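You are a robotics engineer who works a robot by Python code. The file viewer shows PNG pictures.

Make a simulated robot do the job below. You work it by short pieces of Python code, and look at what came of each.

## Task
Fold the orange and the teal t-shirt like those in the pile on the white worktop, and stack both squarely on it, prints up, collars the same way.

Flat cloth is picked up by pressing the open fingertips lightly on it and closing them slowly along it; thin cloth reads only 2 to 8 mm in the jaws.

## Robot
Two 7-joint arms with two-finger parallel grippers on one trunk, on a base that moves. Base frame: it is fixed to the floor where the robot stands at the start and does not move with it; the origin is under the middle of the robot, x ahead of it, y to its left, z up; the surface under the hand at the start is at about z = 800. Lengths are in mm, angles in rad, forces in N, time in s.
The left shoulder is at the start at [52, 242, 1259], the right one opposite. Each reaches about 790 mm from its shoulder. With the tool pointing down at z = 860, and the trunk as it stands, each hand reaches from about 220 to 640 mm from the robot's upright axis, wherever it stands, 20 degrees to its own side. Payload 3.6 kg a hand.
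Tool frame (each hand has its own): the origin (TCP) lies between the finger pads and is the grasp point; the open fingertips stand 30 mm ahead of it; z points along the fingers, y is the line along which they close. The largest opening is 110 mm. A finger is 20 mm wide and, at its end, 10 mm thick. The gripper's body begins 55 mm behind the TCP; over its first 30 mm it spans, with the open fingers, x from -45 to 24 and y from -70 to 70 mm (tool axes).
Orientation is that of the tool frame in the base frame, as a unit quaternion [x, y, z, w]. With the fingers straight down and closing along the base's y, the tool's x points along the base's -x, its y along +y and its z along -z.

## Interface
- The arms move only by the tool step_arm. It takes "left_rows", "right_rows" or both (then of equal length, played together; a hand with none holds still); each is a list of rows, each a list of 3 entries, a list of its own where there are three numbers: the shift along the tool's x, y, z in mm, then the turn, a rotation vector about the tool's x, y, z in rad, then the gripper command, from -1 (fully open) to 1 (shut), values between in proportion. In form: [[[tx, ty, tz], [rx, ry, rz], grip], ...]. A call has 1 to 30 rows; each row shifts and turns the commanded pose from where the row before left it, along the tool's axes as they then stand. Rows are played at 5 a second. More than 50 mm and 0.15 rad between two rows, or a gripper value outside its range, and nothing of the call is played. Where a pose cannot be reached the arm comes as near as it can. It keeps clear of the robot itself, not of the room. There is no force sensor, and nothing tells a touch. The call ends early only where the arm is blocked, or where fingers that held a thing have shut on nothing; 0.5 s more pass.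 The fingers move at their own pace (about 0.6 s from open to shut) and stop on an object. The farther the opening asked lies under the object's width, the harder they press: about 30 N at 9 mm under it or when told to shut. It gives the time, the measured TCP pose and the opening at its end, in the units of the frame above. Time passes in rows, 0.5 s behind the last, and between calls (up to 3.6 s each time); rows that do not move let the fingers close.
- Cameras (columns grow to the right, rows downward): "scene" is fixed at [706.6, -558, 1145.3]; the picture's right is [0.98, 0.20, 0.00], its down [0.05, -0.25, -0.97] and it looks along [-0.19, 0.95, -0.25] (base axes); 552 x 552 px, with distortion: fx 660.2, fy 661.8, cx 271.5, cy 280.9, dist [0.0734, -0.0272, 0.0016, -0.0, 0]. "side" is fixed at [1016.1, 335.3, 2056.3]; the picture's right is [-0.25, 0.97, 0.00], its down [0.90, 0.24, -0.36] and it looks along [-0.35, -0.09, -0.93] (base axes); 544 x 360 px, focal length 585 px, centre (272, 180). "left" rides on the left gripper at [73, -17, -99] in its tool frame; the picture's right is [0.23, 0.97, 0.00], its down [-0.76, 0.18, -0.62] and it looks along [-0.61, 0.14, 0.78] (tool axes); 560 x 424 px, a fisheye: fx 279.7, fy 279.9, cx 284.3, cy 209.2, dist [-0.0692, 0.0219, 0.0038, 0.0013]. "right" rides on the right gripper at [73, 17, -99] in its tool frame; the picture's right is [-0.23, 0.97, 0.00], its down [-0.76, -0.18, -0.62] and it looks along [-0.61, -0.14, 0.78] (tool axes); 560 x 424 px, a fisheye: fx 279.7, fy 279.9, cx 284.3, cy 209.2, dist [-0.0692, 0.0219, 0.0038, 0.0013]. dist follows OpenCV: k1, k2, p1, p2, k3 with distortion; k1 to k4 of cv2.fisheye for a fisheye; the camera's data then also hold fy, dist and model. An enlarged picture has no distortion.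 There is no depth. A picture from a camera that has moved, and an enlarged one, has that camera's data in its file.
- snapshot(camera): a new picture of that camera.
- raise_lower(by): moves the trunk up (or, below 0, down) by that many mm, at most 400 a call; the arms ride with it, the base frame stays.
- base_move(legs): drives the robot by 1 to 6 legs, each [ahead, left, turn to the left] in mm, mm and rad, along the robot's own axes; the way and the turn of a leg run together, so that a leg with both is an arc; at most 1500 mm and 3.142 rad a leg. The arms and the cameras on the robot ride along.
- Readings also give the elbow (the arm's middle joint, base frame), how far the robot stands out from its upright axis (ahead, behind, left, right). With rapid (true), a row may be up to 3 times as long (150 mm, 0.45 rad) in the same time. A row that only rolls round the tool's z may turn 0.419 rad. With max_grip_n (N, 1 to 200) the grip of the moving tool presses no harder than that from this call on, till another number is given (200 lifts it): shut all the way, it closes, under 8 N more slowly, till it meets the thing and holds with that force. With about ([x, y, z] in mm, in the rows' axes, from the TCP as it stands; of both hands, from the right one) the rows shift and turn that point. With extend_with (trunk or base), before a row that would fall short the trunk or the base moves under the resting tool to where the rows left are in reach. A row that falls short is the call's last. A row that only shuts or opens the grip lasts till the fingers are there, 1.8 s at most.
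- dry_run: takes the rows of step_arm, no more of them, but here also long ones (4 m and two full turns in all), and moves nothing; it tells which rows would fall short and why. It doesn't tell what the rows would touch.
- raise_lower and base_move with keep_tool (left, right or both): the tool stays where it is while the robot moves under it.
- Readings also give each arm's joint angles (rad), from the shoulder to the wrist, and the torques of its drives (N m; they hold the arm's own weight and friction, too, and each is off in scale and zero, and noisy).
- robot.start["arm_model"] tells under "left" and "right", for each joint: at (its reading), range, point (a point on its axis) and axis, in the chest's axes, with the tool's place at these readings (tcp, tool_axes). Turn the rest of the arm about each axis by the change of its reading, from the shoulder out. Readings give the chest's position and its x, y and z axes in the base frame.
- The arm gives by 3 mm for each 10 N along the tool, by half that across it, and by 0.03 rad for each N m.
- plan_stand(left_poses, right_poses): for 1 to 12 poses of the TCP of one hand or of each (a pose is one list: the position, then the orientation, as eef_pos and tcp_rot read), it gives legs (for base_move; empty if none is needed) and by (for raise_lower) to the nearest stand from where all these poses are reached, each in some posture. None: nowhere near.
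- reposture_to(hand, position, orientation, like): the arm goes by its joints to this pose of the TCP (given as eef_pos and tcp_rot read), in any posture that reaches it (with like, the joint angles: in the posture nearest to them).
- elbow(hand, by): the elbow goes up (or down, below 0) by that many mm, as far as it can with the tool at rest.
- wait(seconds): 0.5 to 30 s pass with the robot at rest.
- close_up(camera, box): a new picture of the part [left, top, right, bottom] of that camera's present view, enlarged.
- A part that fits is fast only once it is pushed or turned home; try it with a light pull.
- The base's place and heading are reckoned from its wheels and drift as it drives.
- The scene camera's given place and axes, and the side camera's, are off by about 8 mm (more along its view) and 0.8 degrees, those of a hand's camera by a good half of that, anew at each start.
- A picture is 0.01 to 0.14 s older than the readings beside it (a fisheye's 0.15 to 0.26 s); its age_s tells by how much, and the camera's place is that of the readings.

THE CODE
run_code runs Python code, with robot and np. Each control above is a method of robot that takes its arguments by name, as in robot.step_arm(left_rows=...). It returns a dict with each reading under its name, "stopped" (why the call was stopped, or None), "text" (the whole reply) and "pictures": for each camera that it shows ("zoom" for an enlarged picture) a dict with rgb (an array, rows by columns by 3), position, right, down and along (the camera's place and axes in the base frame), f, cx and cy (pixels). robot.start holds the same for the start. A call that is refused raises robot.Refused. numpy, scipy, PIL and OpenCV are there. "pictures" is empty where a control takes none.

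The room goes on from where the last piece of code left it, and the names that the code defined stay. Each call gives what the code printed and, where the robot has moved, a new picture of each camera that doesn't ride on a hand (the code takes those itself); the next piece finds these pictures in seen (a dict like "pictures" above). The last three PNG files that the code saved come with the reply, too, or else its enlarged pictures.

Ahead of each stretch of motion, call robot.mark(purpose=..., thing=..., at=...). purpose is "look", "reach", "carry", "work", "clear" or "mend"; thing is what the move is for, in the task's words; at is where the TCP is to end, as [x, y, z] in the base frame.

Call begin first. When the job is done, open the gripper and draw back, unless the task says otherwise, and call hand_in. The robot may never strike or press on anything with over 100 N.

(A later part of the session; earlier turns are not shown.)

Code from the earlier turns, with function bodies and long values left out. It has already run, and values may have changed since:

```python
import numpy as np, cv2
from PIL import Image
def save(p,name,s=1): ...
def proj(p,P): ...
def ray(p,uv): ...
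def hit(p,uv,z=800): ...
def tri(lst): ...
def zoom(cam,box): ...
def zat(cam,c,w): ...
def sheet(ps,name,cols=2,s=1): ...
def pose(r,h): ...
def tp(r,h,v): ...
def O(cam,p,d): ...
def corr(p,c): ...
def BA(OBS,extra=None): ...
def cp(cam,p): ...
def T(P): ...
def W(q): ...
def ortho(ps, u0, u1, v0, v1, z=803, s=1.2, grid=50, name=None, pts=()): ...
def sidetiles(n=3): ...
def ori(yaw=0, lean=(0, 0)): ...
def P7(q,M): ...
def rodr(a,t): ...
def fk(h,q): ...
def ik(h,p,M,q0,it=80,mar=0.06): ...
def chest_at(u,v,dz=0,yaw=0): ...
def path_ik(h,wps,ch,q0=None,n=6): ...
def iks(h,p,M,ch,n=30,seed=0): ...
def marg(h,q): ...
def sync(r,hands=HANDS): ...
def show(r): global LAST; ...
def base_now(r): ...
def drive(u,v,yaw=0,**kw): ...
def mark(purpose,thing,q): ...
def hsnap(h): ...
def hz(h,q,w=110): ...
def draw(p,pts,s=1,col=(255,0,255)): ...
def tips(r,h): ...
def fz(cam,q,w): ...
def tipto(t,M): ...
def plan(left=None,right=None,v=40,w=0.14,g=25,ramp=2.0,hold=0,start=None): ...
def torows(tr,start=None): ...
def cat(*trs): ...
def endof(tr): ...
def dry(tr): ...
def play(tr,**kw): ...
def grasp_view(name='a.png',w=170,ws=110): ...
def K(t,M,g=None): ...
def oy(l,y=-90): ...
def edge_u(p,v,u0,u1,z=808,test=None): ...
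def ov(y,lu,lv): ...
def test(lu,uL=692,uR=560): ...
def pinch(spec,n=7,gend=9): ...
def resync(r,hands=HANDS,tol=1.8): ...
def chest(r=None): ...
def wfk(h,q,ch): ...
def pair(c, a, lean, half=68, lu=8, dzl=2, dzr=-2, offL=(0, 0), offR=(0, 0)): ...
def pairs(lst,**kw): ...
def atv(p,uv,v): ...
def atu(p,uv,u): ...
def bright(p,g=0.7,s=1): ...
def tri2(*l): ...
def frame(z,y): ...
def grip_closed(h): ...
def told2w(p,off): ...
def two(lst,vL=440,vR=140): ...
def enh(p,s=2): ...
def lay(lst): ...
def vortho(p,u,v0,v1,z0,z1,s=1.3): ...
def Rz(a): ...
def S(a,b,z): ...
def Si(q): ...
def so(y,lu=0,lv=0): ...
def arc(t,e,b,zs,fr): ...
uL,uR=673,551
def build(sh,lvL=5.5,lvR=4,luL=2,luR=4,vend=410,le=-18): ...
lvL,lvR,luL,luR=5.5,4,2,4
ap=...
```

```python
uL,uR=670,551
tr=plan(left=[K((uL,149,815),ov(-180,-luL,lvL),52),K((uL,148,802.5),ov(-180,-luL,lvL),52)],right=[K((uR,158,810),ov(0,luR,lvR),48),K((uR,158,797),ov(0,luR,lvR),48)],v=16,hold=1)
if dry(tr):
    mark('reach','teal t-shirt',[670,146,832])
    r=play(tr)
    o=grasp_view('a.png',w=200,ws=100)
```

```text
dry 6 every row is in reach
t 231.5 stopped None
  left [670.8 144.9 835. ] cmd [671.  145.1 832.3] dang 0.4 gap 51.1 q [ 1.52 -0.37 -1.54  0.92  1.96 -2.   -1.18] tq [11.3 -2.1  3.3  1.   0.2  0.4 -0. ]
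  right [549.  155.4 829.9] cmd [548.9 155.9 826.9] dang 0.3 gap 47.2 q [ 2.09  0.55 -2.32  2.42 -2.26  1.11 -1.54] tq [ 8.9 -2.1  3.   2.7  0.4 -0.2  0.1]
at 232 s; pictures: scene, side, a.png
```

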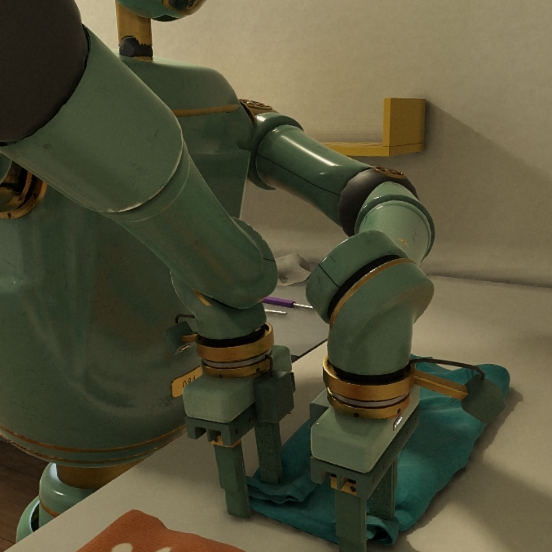

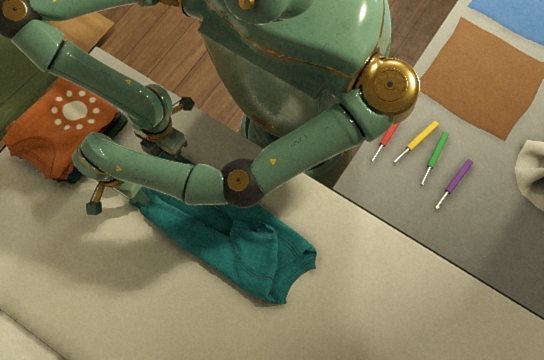

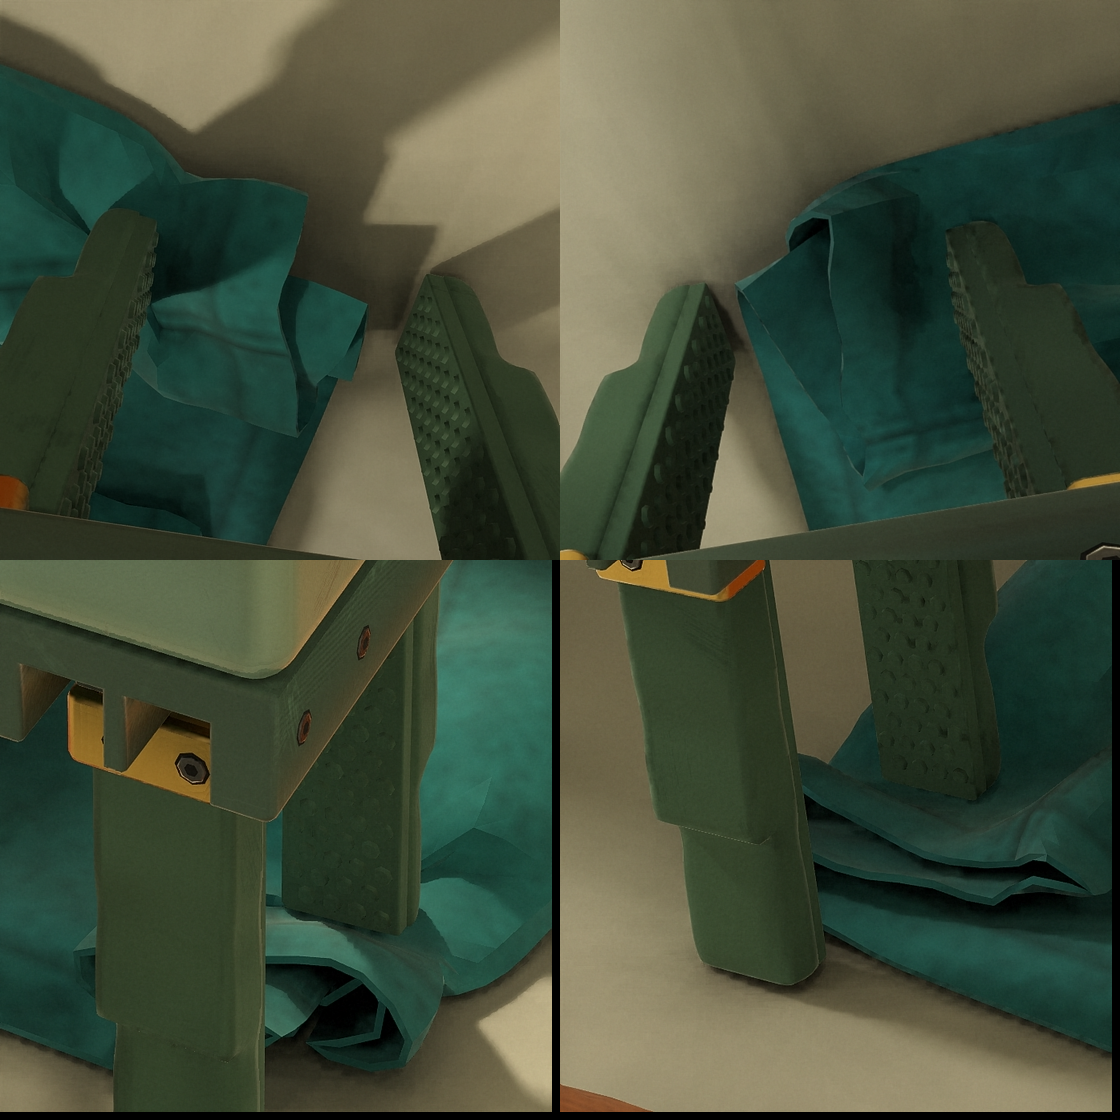

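```python
tr=pinch({'left':(np.array([uL,167,802.]),ov(-180,-luL,lvL+4.5)),'right':(np.array([uR,175,796.5]),ov(0,luR,lvR+5))},n=8)
if dry(tr):
    r=play(tr)
    o=grasp_view('a.png',w=200,ws=100)
```

```text
dry 9 every row is in reach
t 233.5 stopped None
  left [669.7 160.2 835.5] cmd [671.  161.8 831.5] dang 0.4 gap 7.0 q [ 1.53 -0.36 -1.57  0.95  2.01 -2.07 -1.13] tq [10.5 -0.4  2.4  0.1  0.  -0.2 -0.1]
  right [548.2 169.5 829.9] cmd [548.9 170.3 826.1] dang 0.2 gap 4.1 q [ 2.06  0.59 -2.29  2.42 -2.27  1.05 -1.53] tq [ 7.9 -1.6  2.8  0.8  0.1 -0.2  0.1]
at 234 s; pictures: scene, side, a.png
```

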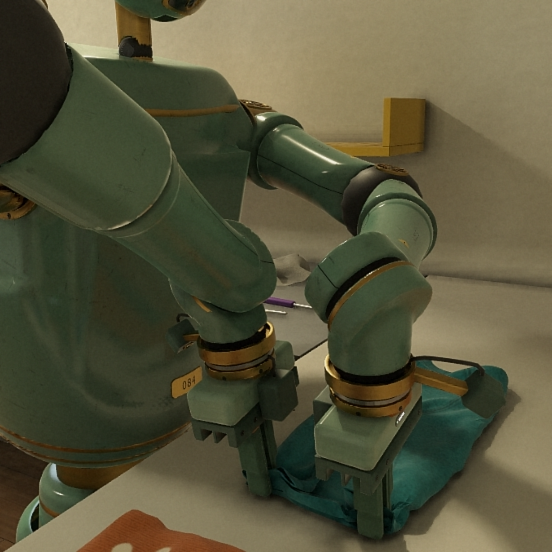

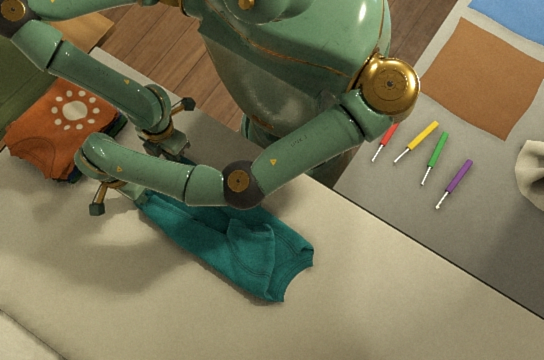

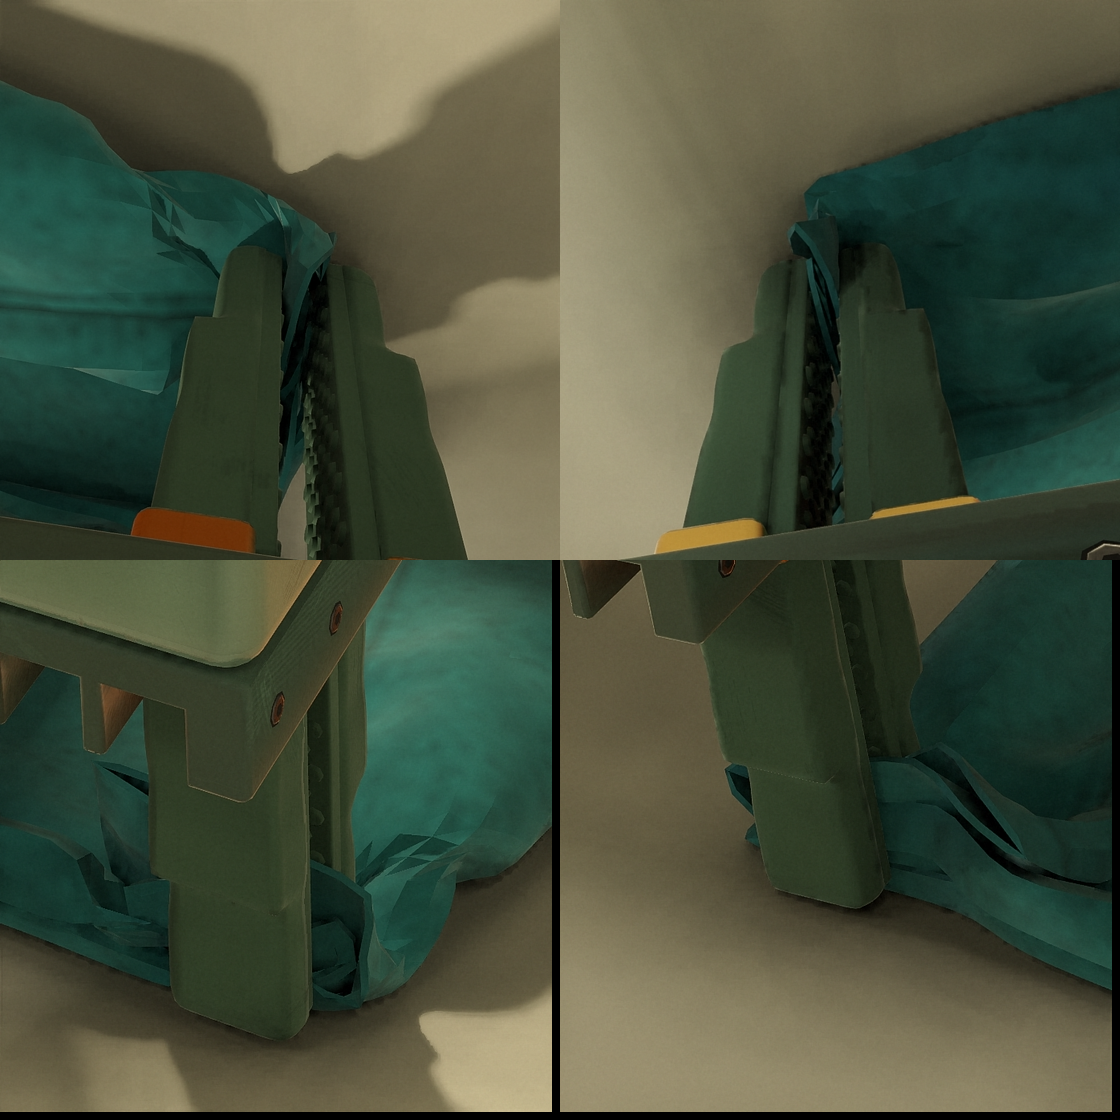

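```python
tr=plan(left=[K((uL,170,870),ov(-180,-luL,3),0)],right=[K((uR,178,866),ov(0,luR,3),0)],v=22)
if dry(tr):
    mark('work','teal t-shirt',[670,410,875])
    r=play(tr)
    sheet([fz('scene',[610,175,840],230),fz('scene',[551,175,860],100),fz('scene',[670,170,860],100),hz('right',[551,178,866],220)],'a.png')
```

```text
dry 6 every row is in reach
t 235.6 stopped None
  left [670.5 168.4 899.3] cmd [671.  168.4 899.9] dang 0.2 gap 4.7 q [ 1.64 -0.23 -1.48  1.18  2.13 -2.09 -1.04] tq [14.2 -0.7  5.6  0.7  0.1  0.  -0.1]
  right [549.2 176.5 895.9] cmd [548.9 176.4 895.9] dang 0.3 gap 4.0 q [ 2.25  0.53 -2.16  2.44 -1.99  1.19 -1.62] tq [11.  -0.6  5.5 -0.6 -0.   0.   0.1]
at 236 s; pictures: scene, side, a.png
```

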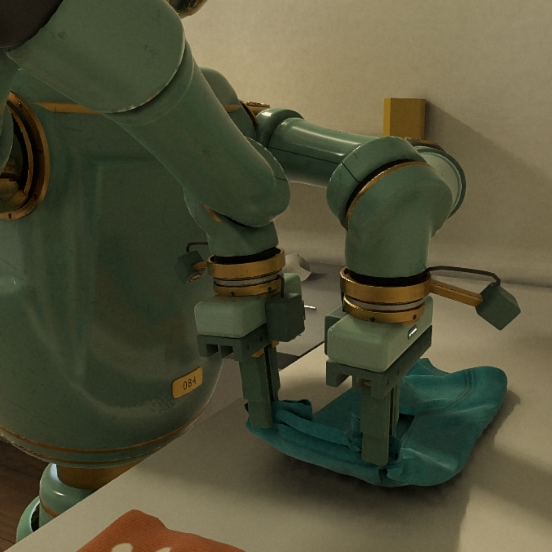

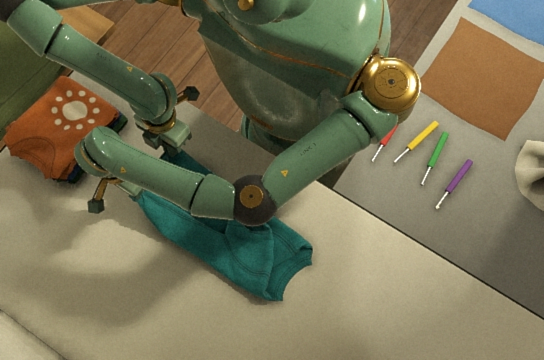

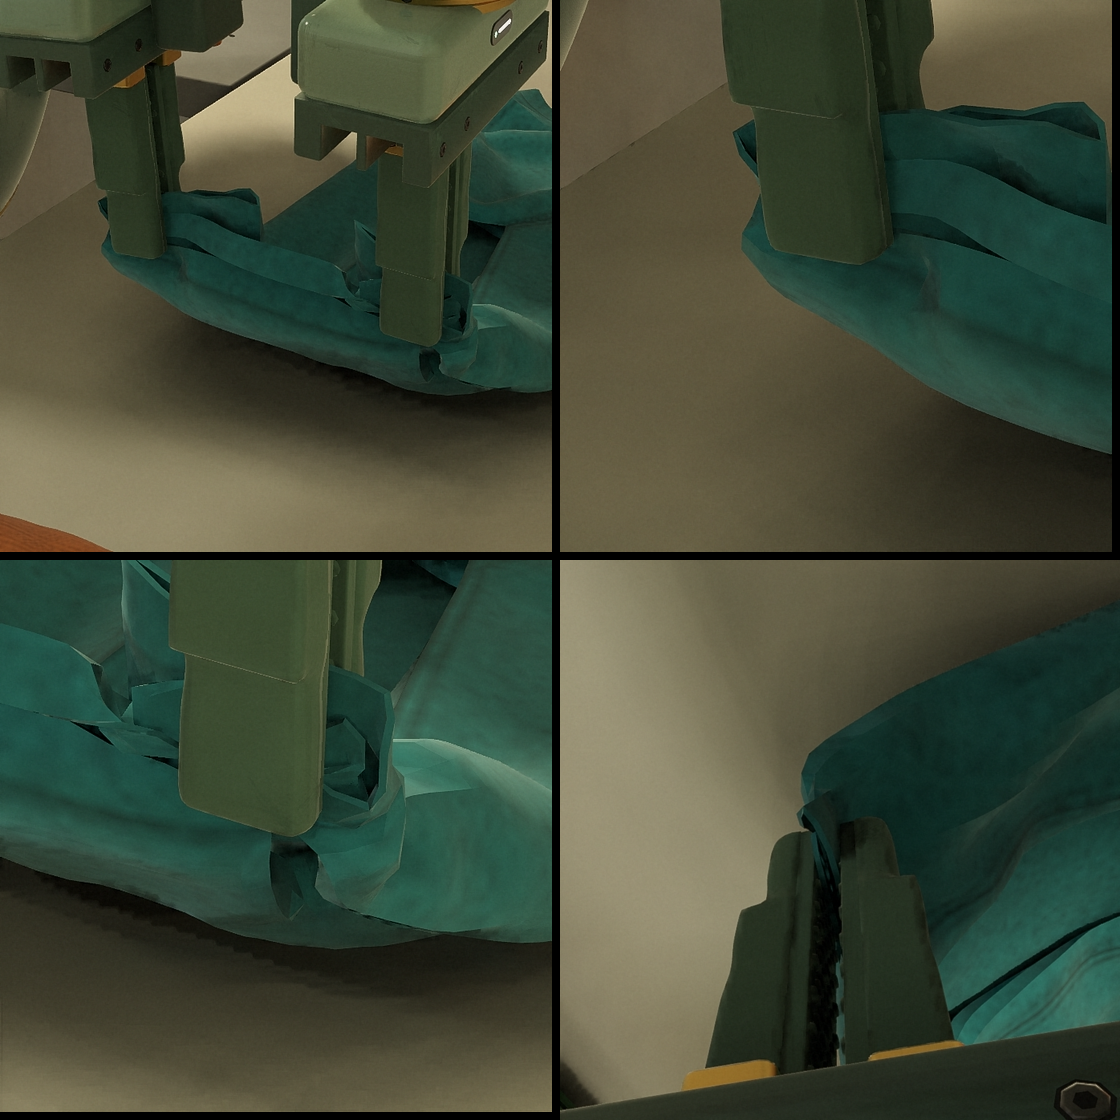

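```python
tr=plan(left=[K((uL+3,172,1002),ov(-180,-luL,-3),0)],right=[K((uR+3,180,998),ov(0,luR,-3),0)],v=28)
if dry(tr):
    r=play(tr)
    tl=sidetiles()
    _=ortho(tl,480,800,80,680,s=1.6,name='b.png')
    sheet([fz('scene',[610,250,900],420),hsnap('left'),hsnap('right')],'a.png')
```

```text
dry 7 every row is in reach
t 237.4 stopped None
  left [ 673.3  173.4 1031.3] cmd [ 674.   173.6 1031.9] dang 0.1 gap 4.7 q [ 1.88 -0.17 -1.35  1.22  2.4  -2.18 -0.97] tq [14.7  1.1  6.  -0.4  0.   0.  -0.1]
  right [ 551.6  181.  1028.3] cmd [ 551.9  181.6 1027.9] dang 0.1 gap 4.0 q [ 2.54  0.54 -1.94  2.33 -1.54  1.49 -1.98] tq [ 9.9 -0.3  4.9 -2.5  0.   0.1  0.1]
at 238 s; pictures: scene, side, b.png, a.png
```

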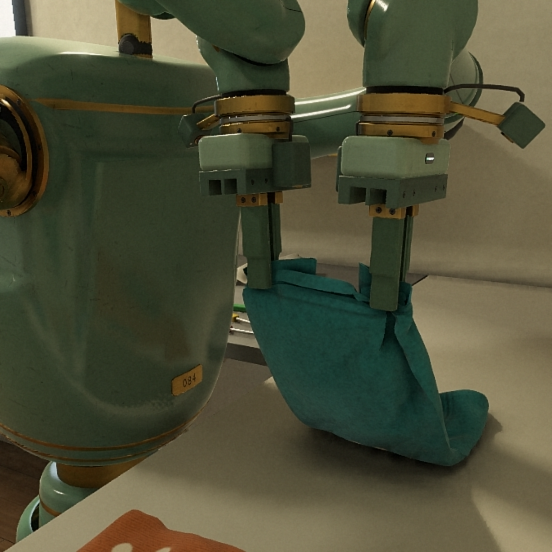

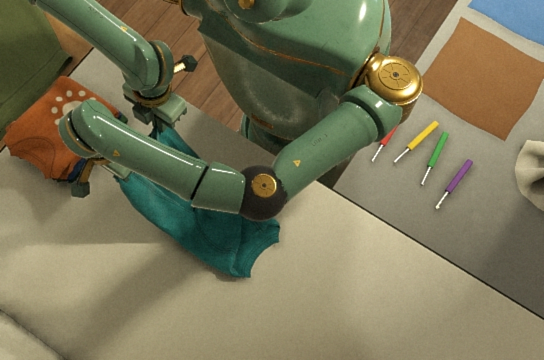

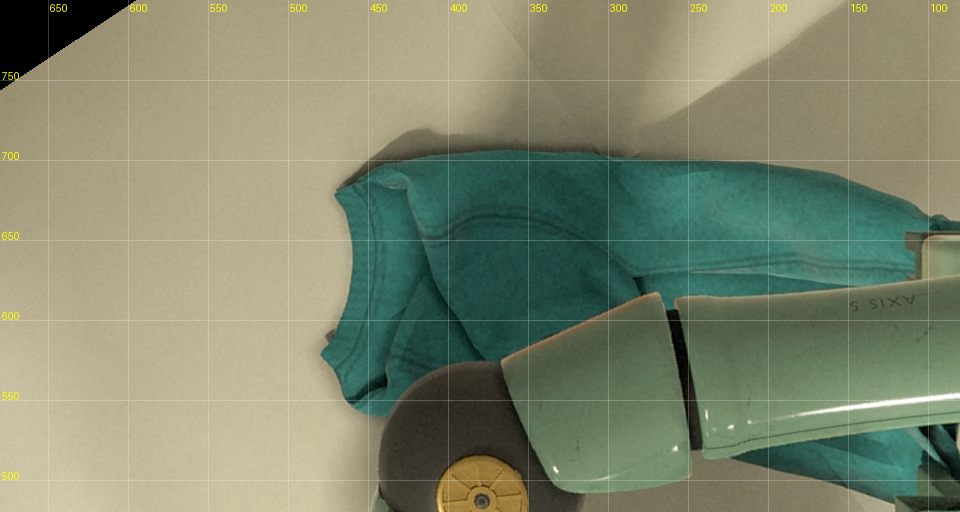

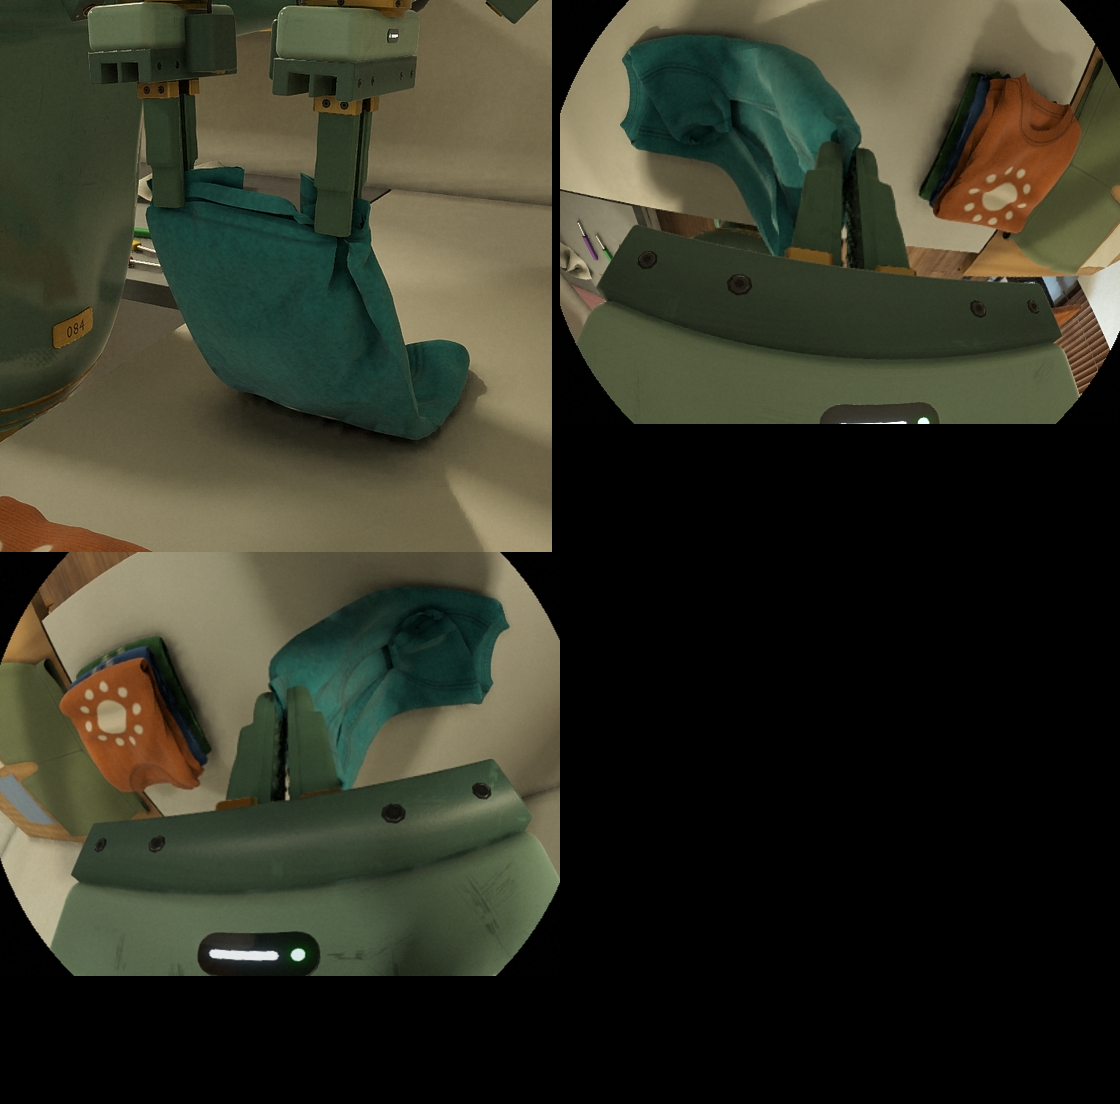

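```python
L=[K((677,280,972),ov(-181,-luL,-8),0),K((680,368,908),ov(-183,-luL,-14),0),K((682,413,850),ov(-184,-luL,-18),0)]
R=[K((558,288,968),ov(-1,luR,-8),0),K((561,376,904),ov(-3,luR,-14),0),K((563,420,846),ov(-4,luR,-17),0)]
tr=plan(left=L,right=R,v=30,hold=1)
if dry(tr):
    mark('work','teal t-shirt',[682,422,878])
    r=play(tr)
    tl=sidetiles()
    _=ortho(tl,480,800,180,600,z=812,s=2.2,name='b.png')
    sheet([fz('scene',[620,340,830],300),hsnap('left'),hsnap('right')],'a.png')
```

```text
dry 14 every row is in reach
t 241.7 stopped None
  left [683.1 422.1 877.8] cmd [683.  422.3 878.5] dang 0.2 gap 4.7 q [ 1.2   0.67 -1.02  1.91  2.   -1.95 -1.49] tq [13.4  1.2  5.8  2.2  0.4  0.3 -0. ]
  right [560.7 429.1 875. ] cmd [560.9 428.8 874.6] dang 0.4 gap 3.8 q [ 1.8  -0.41 -1.79  1.38 -2.21  2.03 -1.97] tq [12.4 -0.2  7.   0.   0.1  0.2  0.1]
at 246 s; pictures: scene, side, b.png, a.png
```

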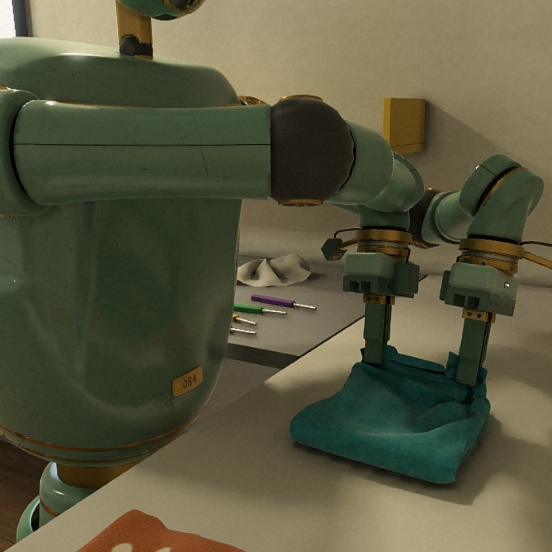

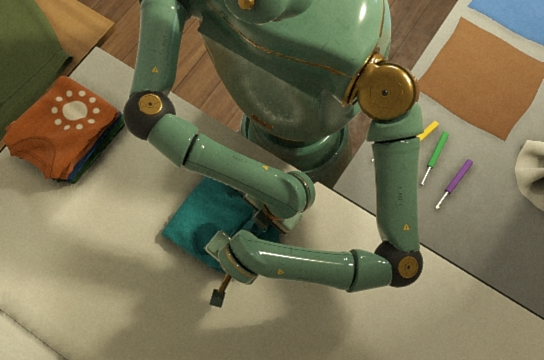

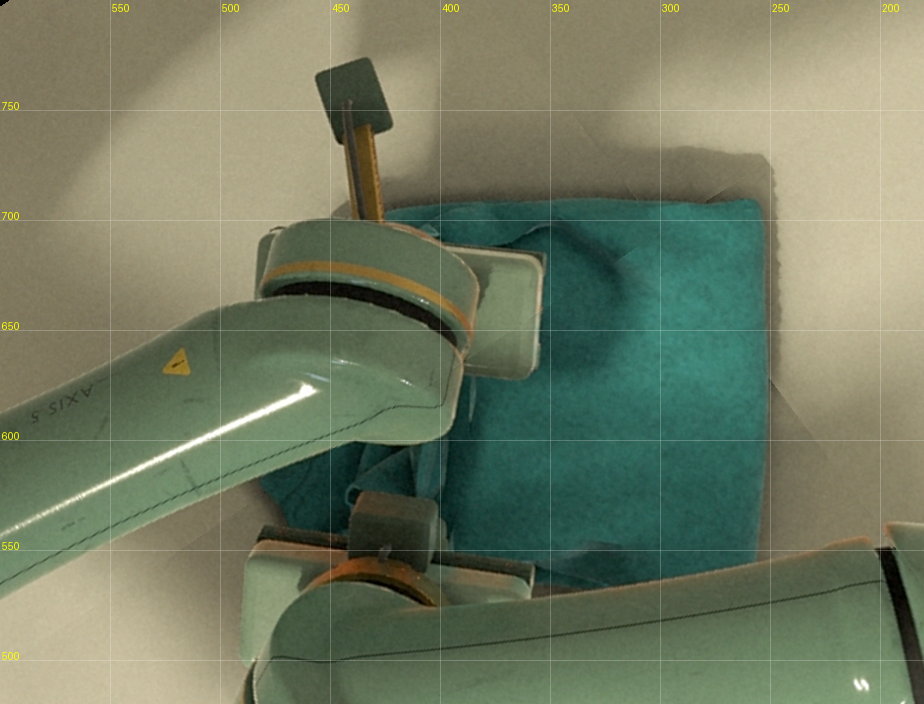

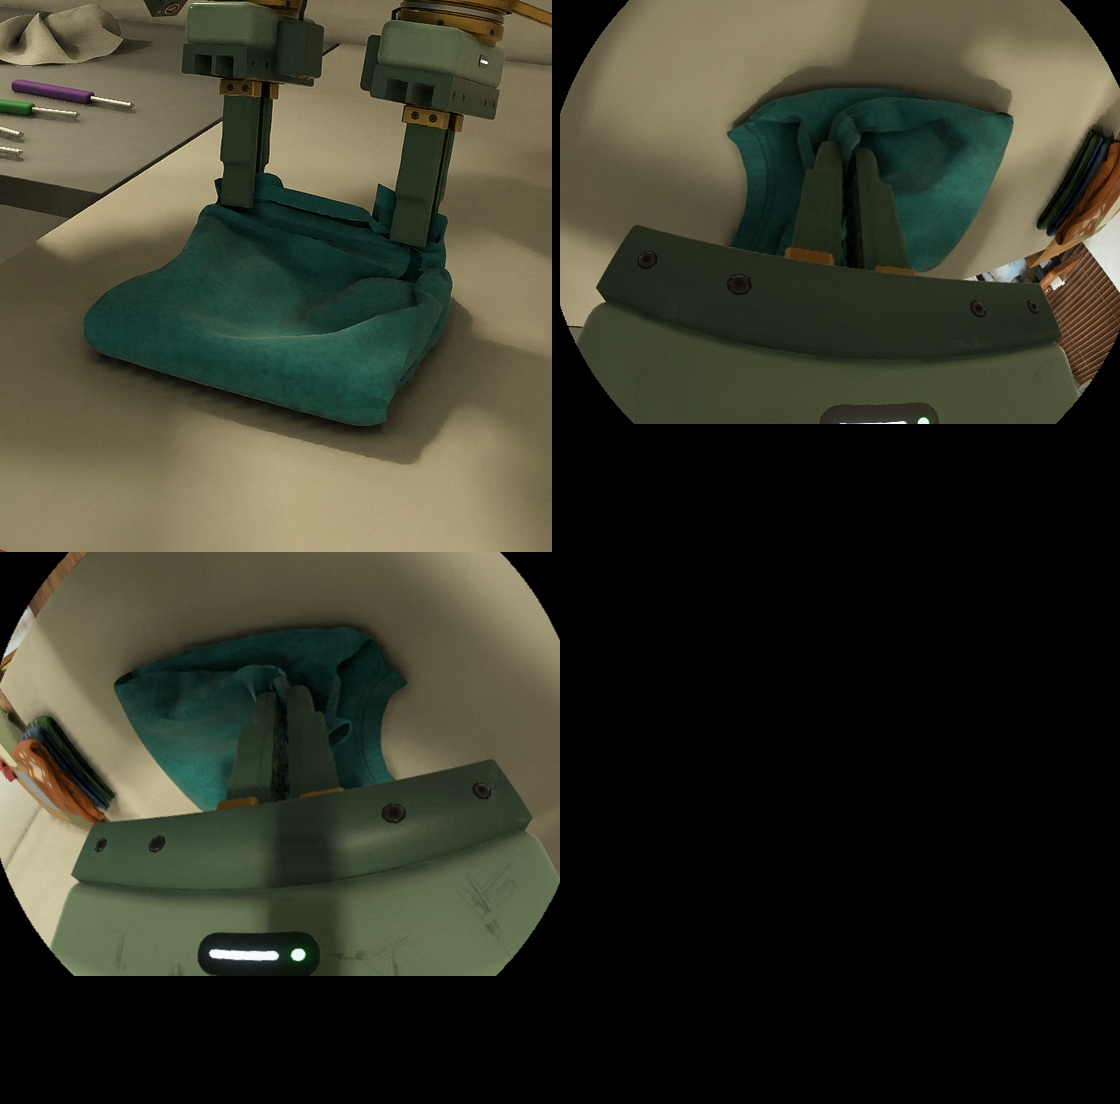

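```python
Lh,Rh=pair((620,268,868),0,-9,half=68,dzl=2.25,dzr=-2.25)
L=[K((682,414,851),ov(-184,-luL,-16),26),K((684,420,895),ov(-183,-4,-9),32),K((690,345,915),ov(-181,-8,0),40),Lh[:2]+(44,)]
R=[K((563,421,847),ov(-4,luR,-15),26),K((560,427,892),ov(-14,5,-8),32),K((548,345,912),ov(-95,8,0),40),Rh[:2]+(44,)]
tr=plan(left=L,right=R,v=36,g=9)
if dry(tr):
    mark('clear','teal t-shirt',[688,263,900])
    r=play(tr)
    tl=sidetiles()
    _=ortho(tl,480,800,180,600,z=812,s=2.2,name='b.png')
    pl=hsnap('left'); pr=hsnap('right')
    sheet([fz('scene',[620,340,830],300),pl,pr],'a.png')
```

```text
dry 28 every row is in reach
t 256.2 stopped None
  left [692.8 262.8 899.7] cmd [692.2 263.3 899.6] dang 0.1 gap 42.7 q [ 1.65 -0.01 -1.5   1.29  2.32 -2.25 -1.03] tq [15.7 -0.4  6.1  0.8  0.2  0.  -0.1]
  right [547.9 262.6 895. ] cmd [547.8 263.3 895.1] dang 0.3 gap 42.5 q [ 1.5   0.41 -1.48  2.35 -2.62  2.    1.23] tq [12.2 -1.   6.3  1.5 -0.1  0.   0. ]
at 256 s; pictures: scene, side, b.png, a.png
```

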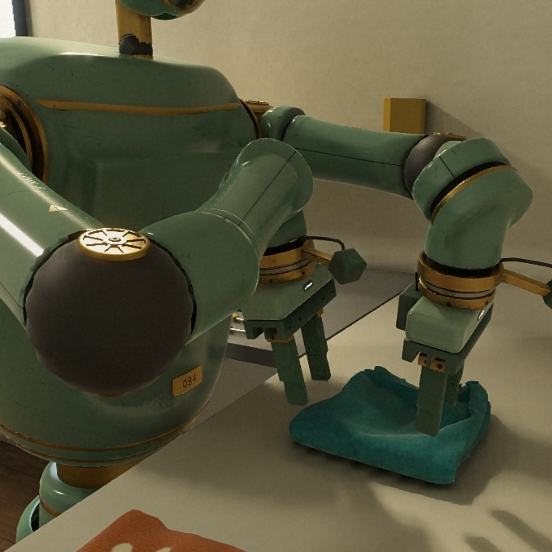

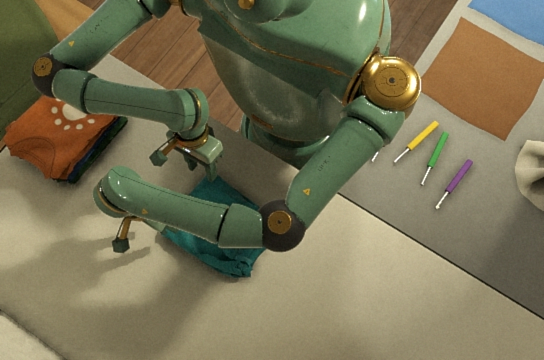

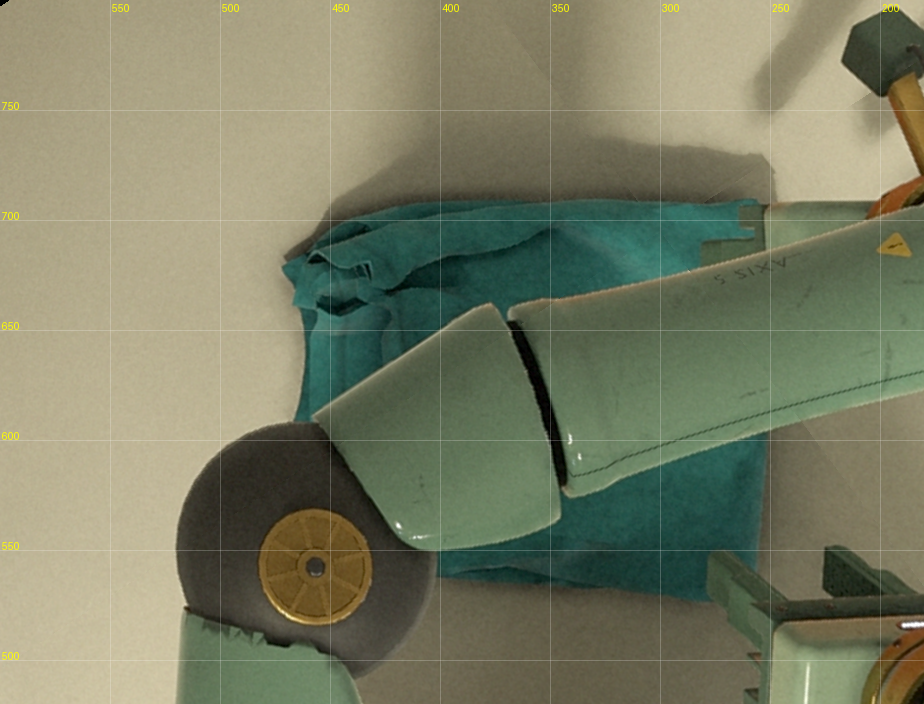

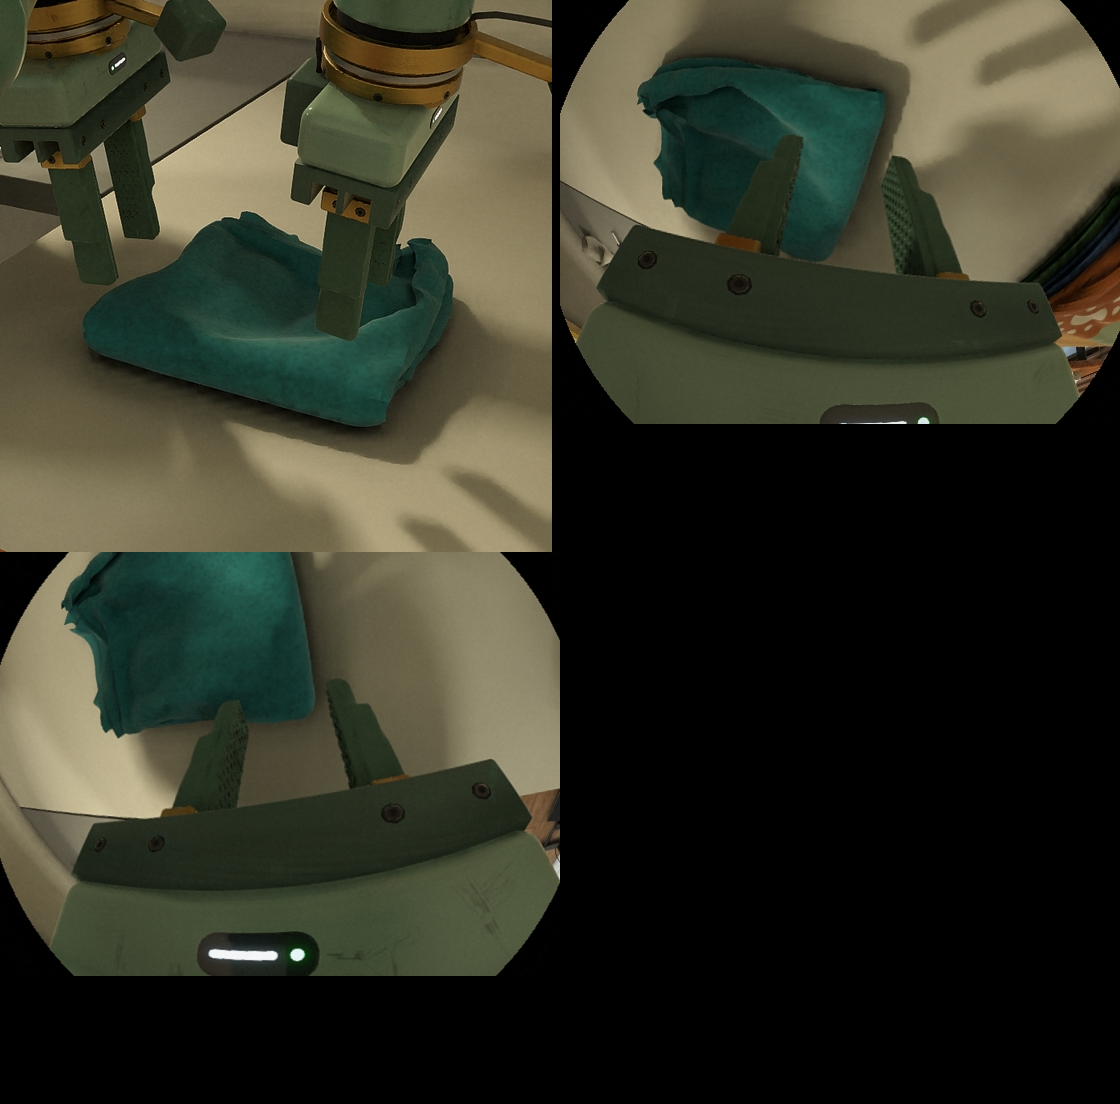

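```python
plz=[pl,hz('left',[640,400,815],200),hz('left',[680,290,815],200)]
prz=[pr,hz('right',[580,420,815],200),hz('right',[570,290,815],220)]
A=ortho(prz,500,740,230,500,z=813,s=2.6,grid=20)
B=ortho(plz,500,740,230,500,z=813,s=2.6,grid=20)
Image.fromarray(np.hstack([A,B])).save('a.png')
sheet([plz[1],prz[1],fz('scene',[680,400,830],130),fz('side',[670,440,825],70)],'b.png')
im=np.array(Image.open('b.png').convert('RGB')); Image.fromarray((255*(im/255.)**0.65).astype(np.uint8)).save('b.png')
```

```text
at 256 s; pictures: a.png, b.png
```

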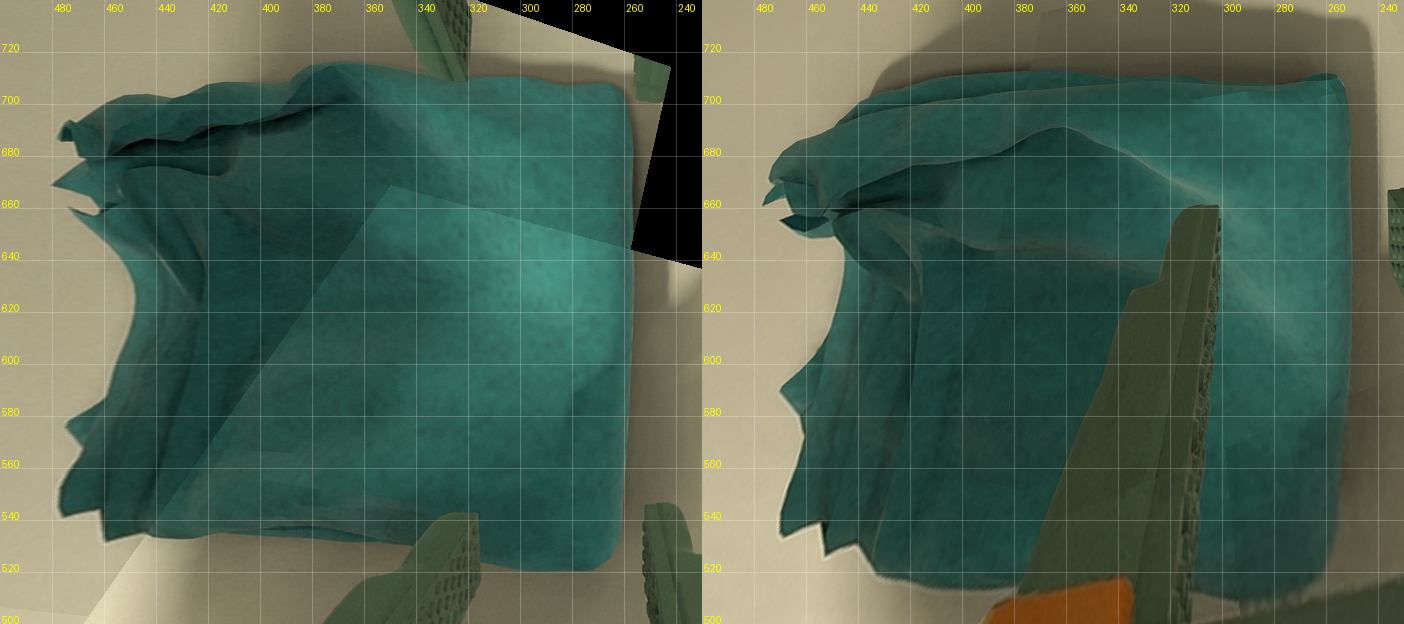

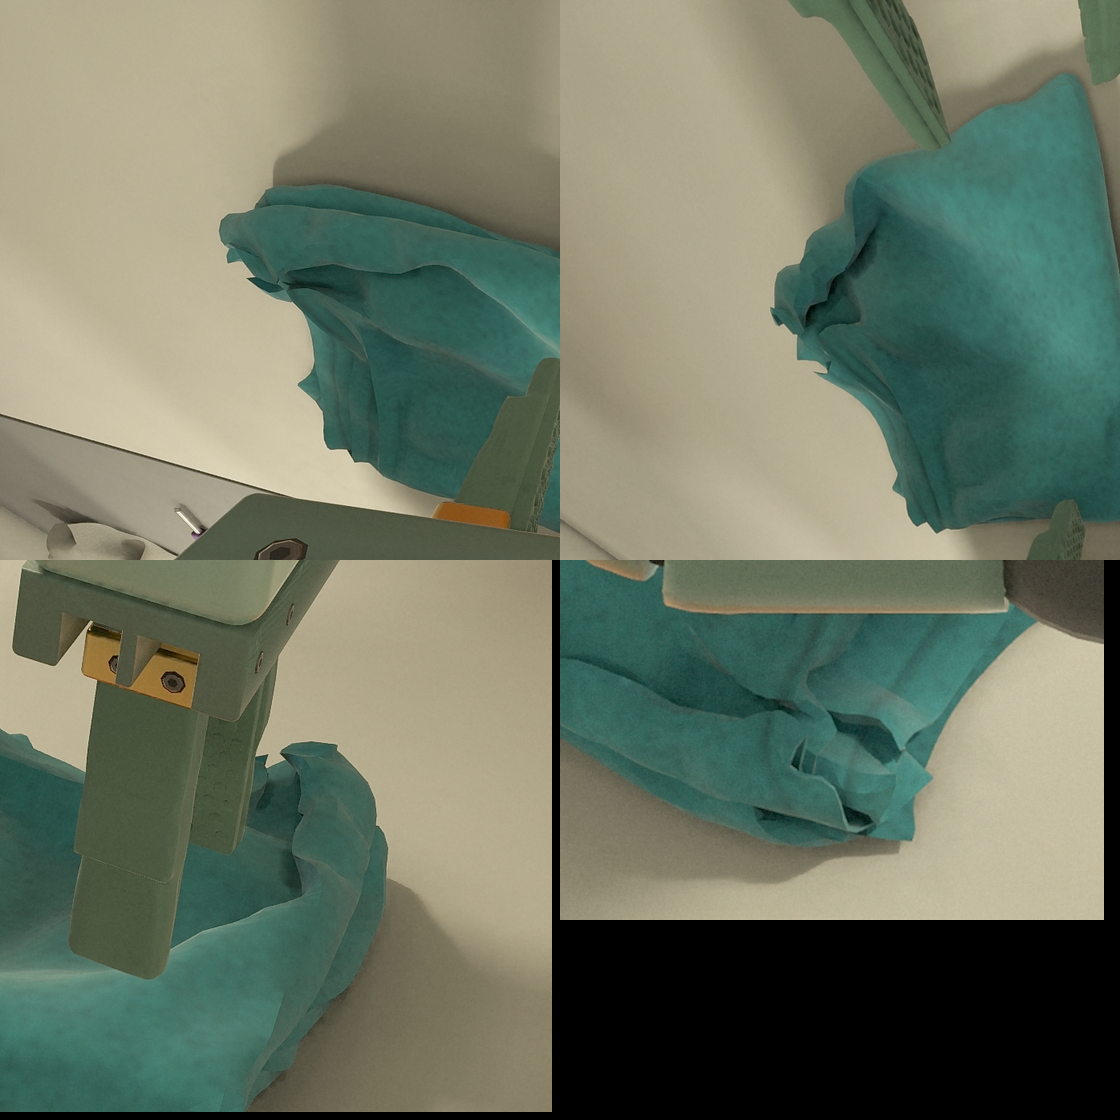

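```python
tr=plan(**pairs([((618,271,835),-2,-9,44),((618,271.5,802.75),-3,-9,44)],half=68,dzl=2.25,dzr=-2.25),v=18,hold=1)
if dry(tr):
    mark('reach','teal t-shirt',[690,263,835])
    r=play(tr)
    o=grasp_view('a.png',w=200,ws=100)
```

```text
dry 7 every row is in reach
t 257.7 stopped None
  left [689.8 262.9 836.7] cmd [689.8 263.1 834.3] dang 0.3 gap 42.5 q [ 1.5  -0.03 -1.49  1.24  2.12 -2.19 -1.15] tq [12.  -1.6  4.2  1.2  0.   0.4 -0.1]
  right [546.  271.  832.9] cmd [545.7 270.6 829.8] dang 0.4 gap 42.7 q [ 1.47  0.39 -1.68  2.28 -2.7   1.81  1.39] tq [10.  -0.8  3.6  2.5  0.6  0.2  0.1]
at 258 s; pictures: scene, side, a.png
```

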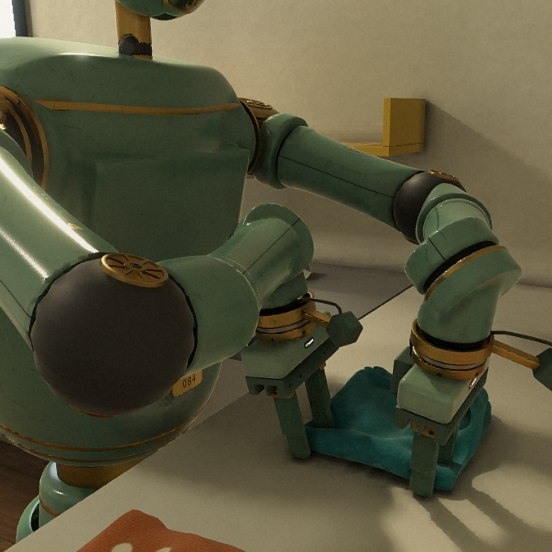

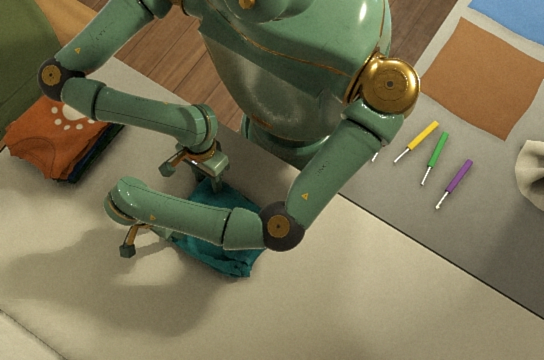

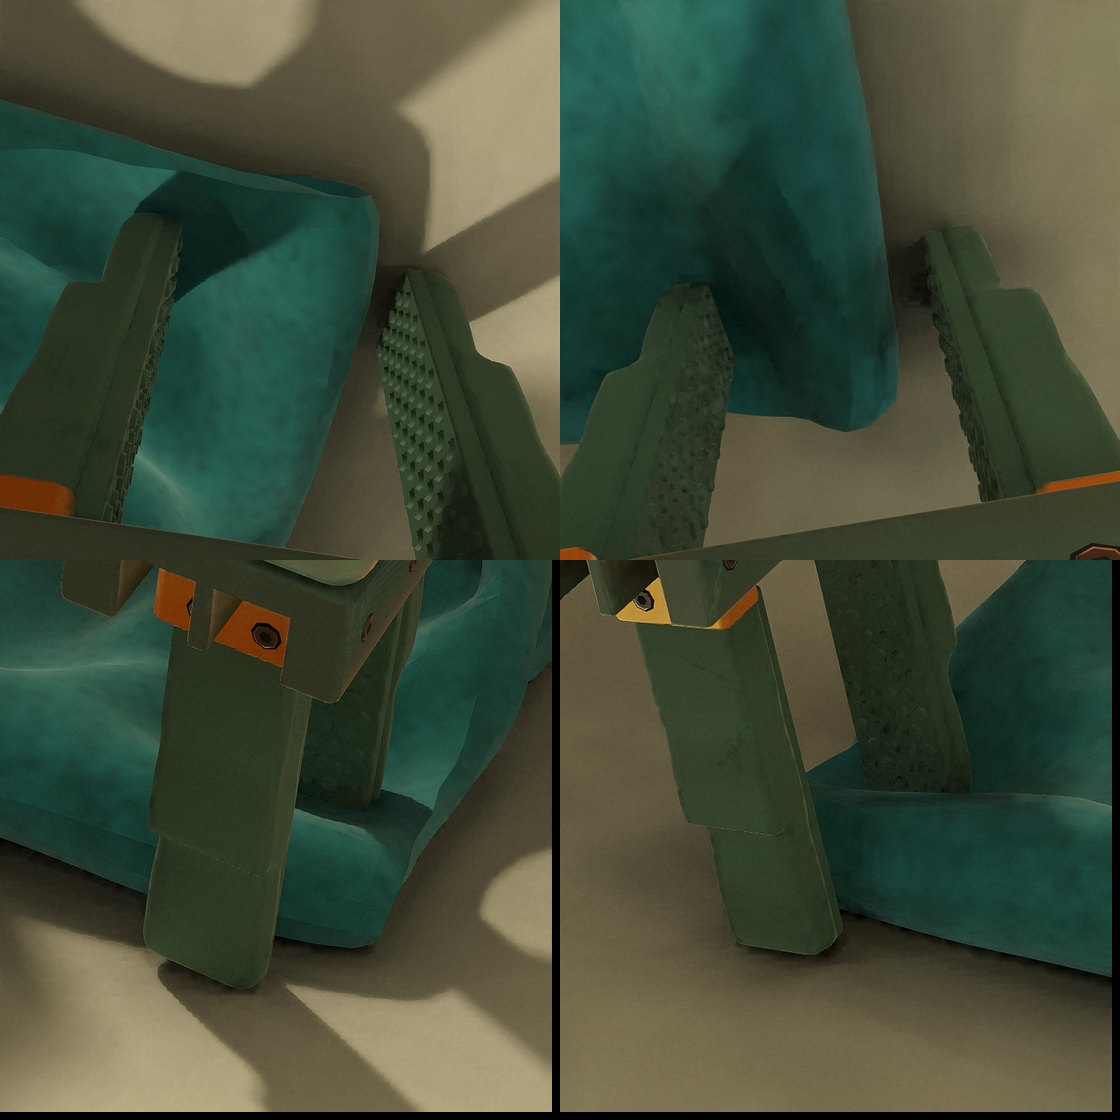

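```python
Lh,Rh=pair((618.6,283.5,802.25),-3,-9,half=68,dzl=2.25,dzr=-2.25)
tr=pinch({'left':(Lh[0]+30*Lh[1][:,2],Lh[1]),'right':(Rh[0]+30*Rh[1][:,2],Rh[1])},n=8)
if dry(tr):
    r=play(tr)
    o=grasp_view('a.png',w=200,ws=100)
```

```text
dry 9 every row is in reach
t 259.6 stopped None
  left [689.4 272.1 837.6] cmd [690.4 275.1 833.8] dang 0.2 gap 8.3 q [ 1.5   0.01 -1.49  1.29  2.12 -2.18 -1.15] tq [11.1  0.7  2.4  0.2 -0.3 -0.3 -0.2]
  right [546.1 281.4 833.9] cmd [546.3 282.6 829.3] dang 0.4 gap 8.6 q [ 1.48  0.35 -1.69  2.25 -2.68  1.79  1.42] tq [ 8.8 -2.   2.7  1.   0.2 -0.1  0. ]
at 260 s; pictures: scene, side, a.png
```

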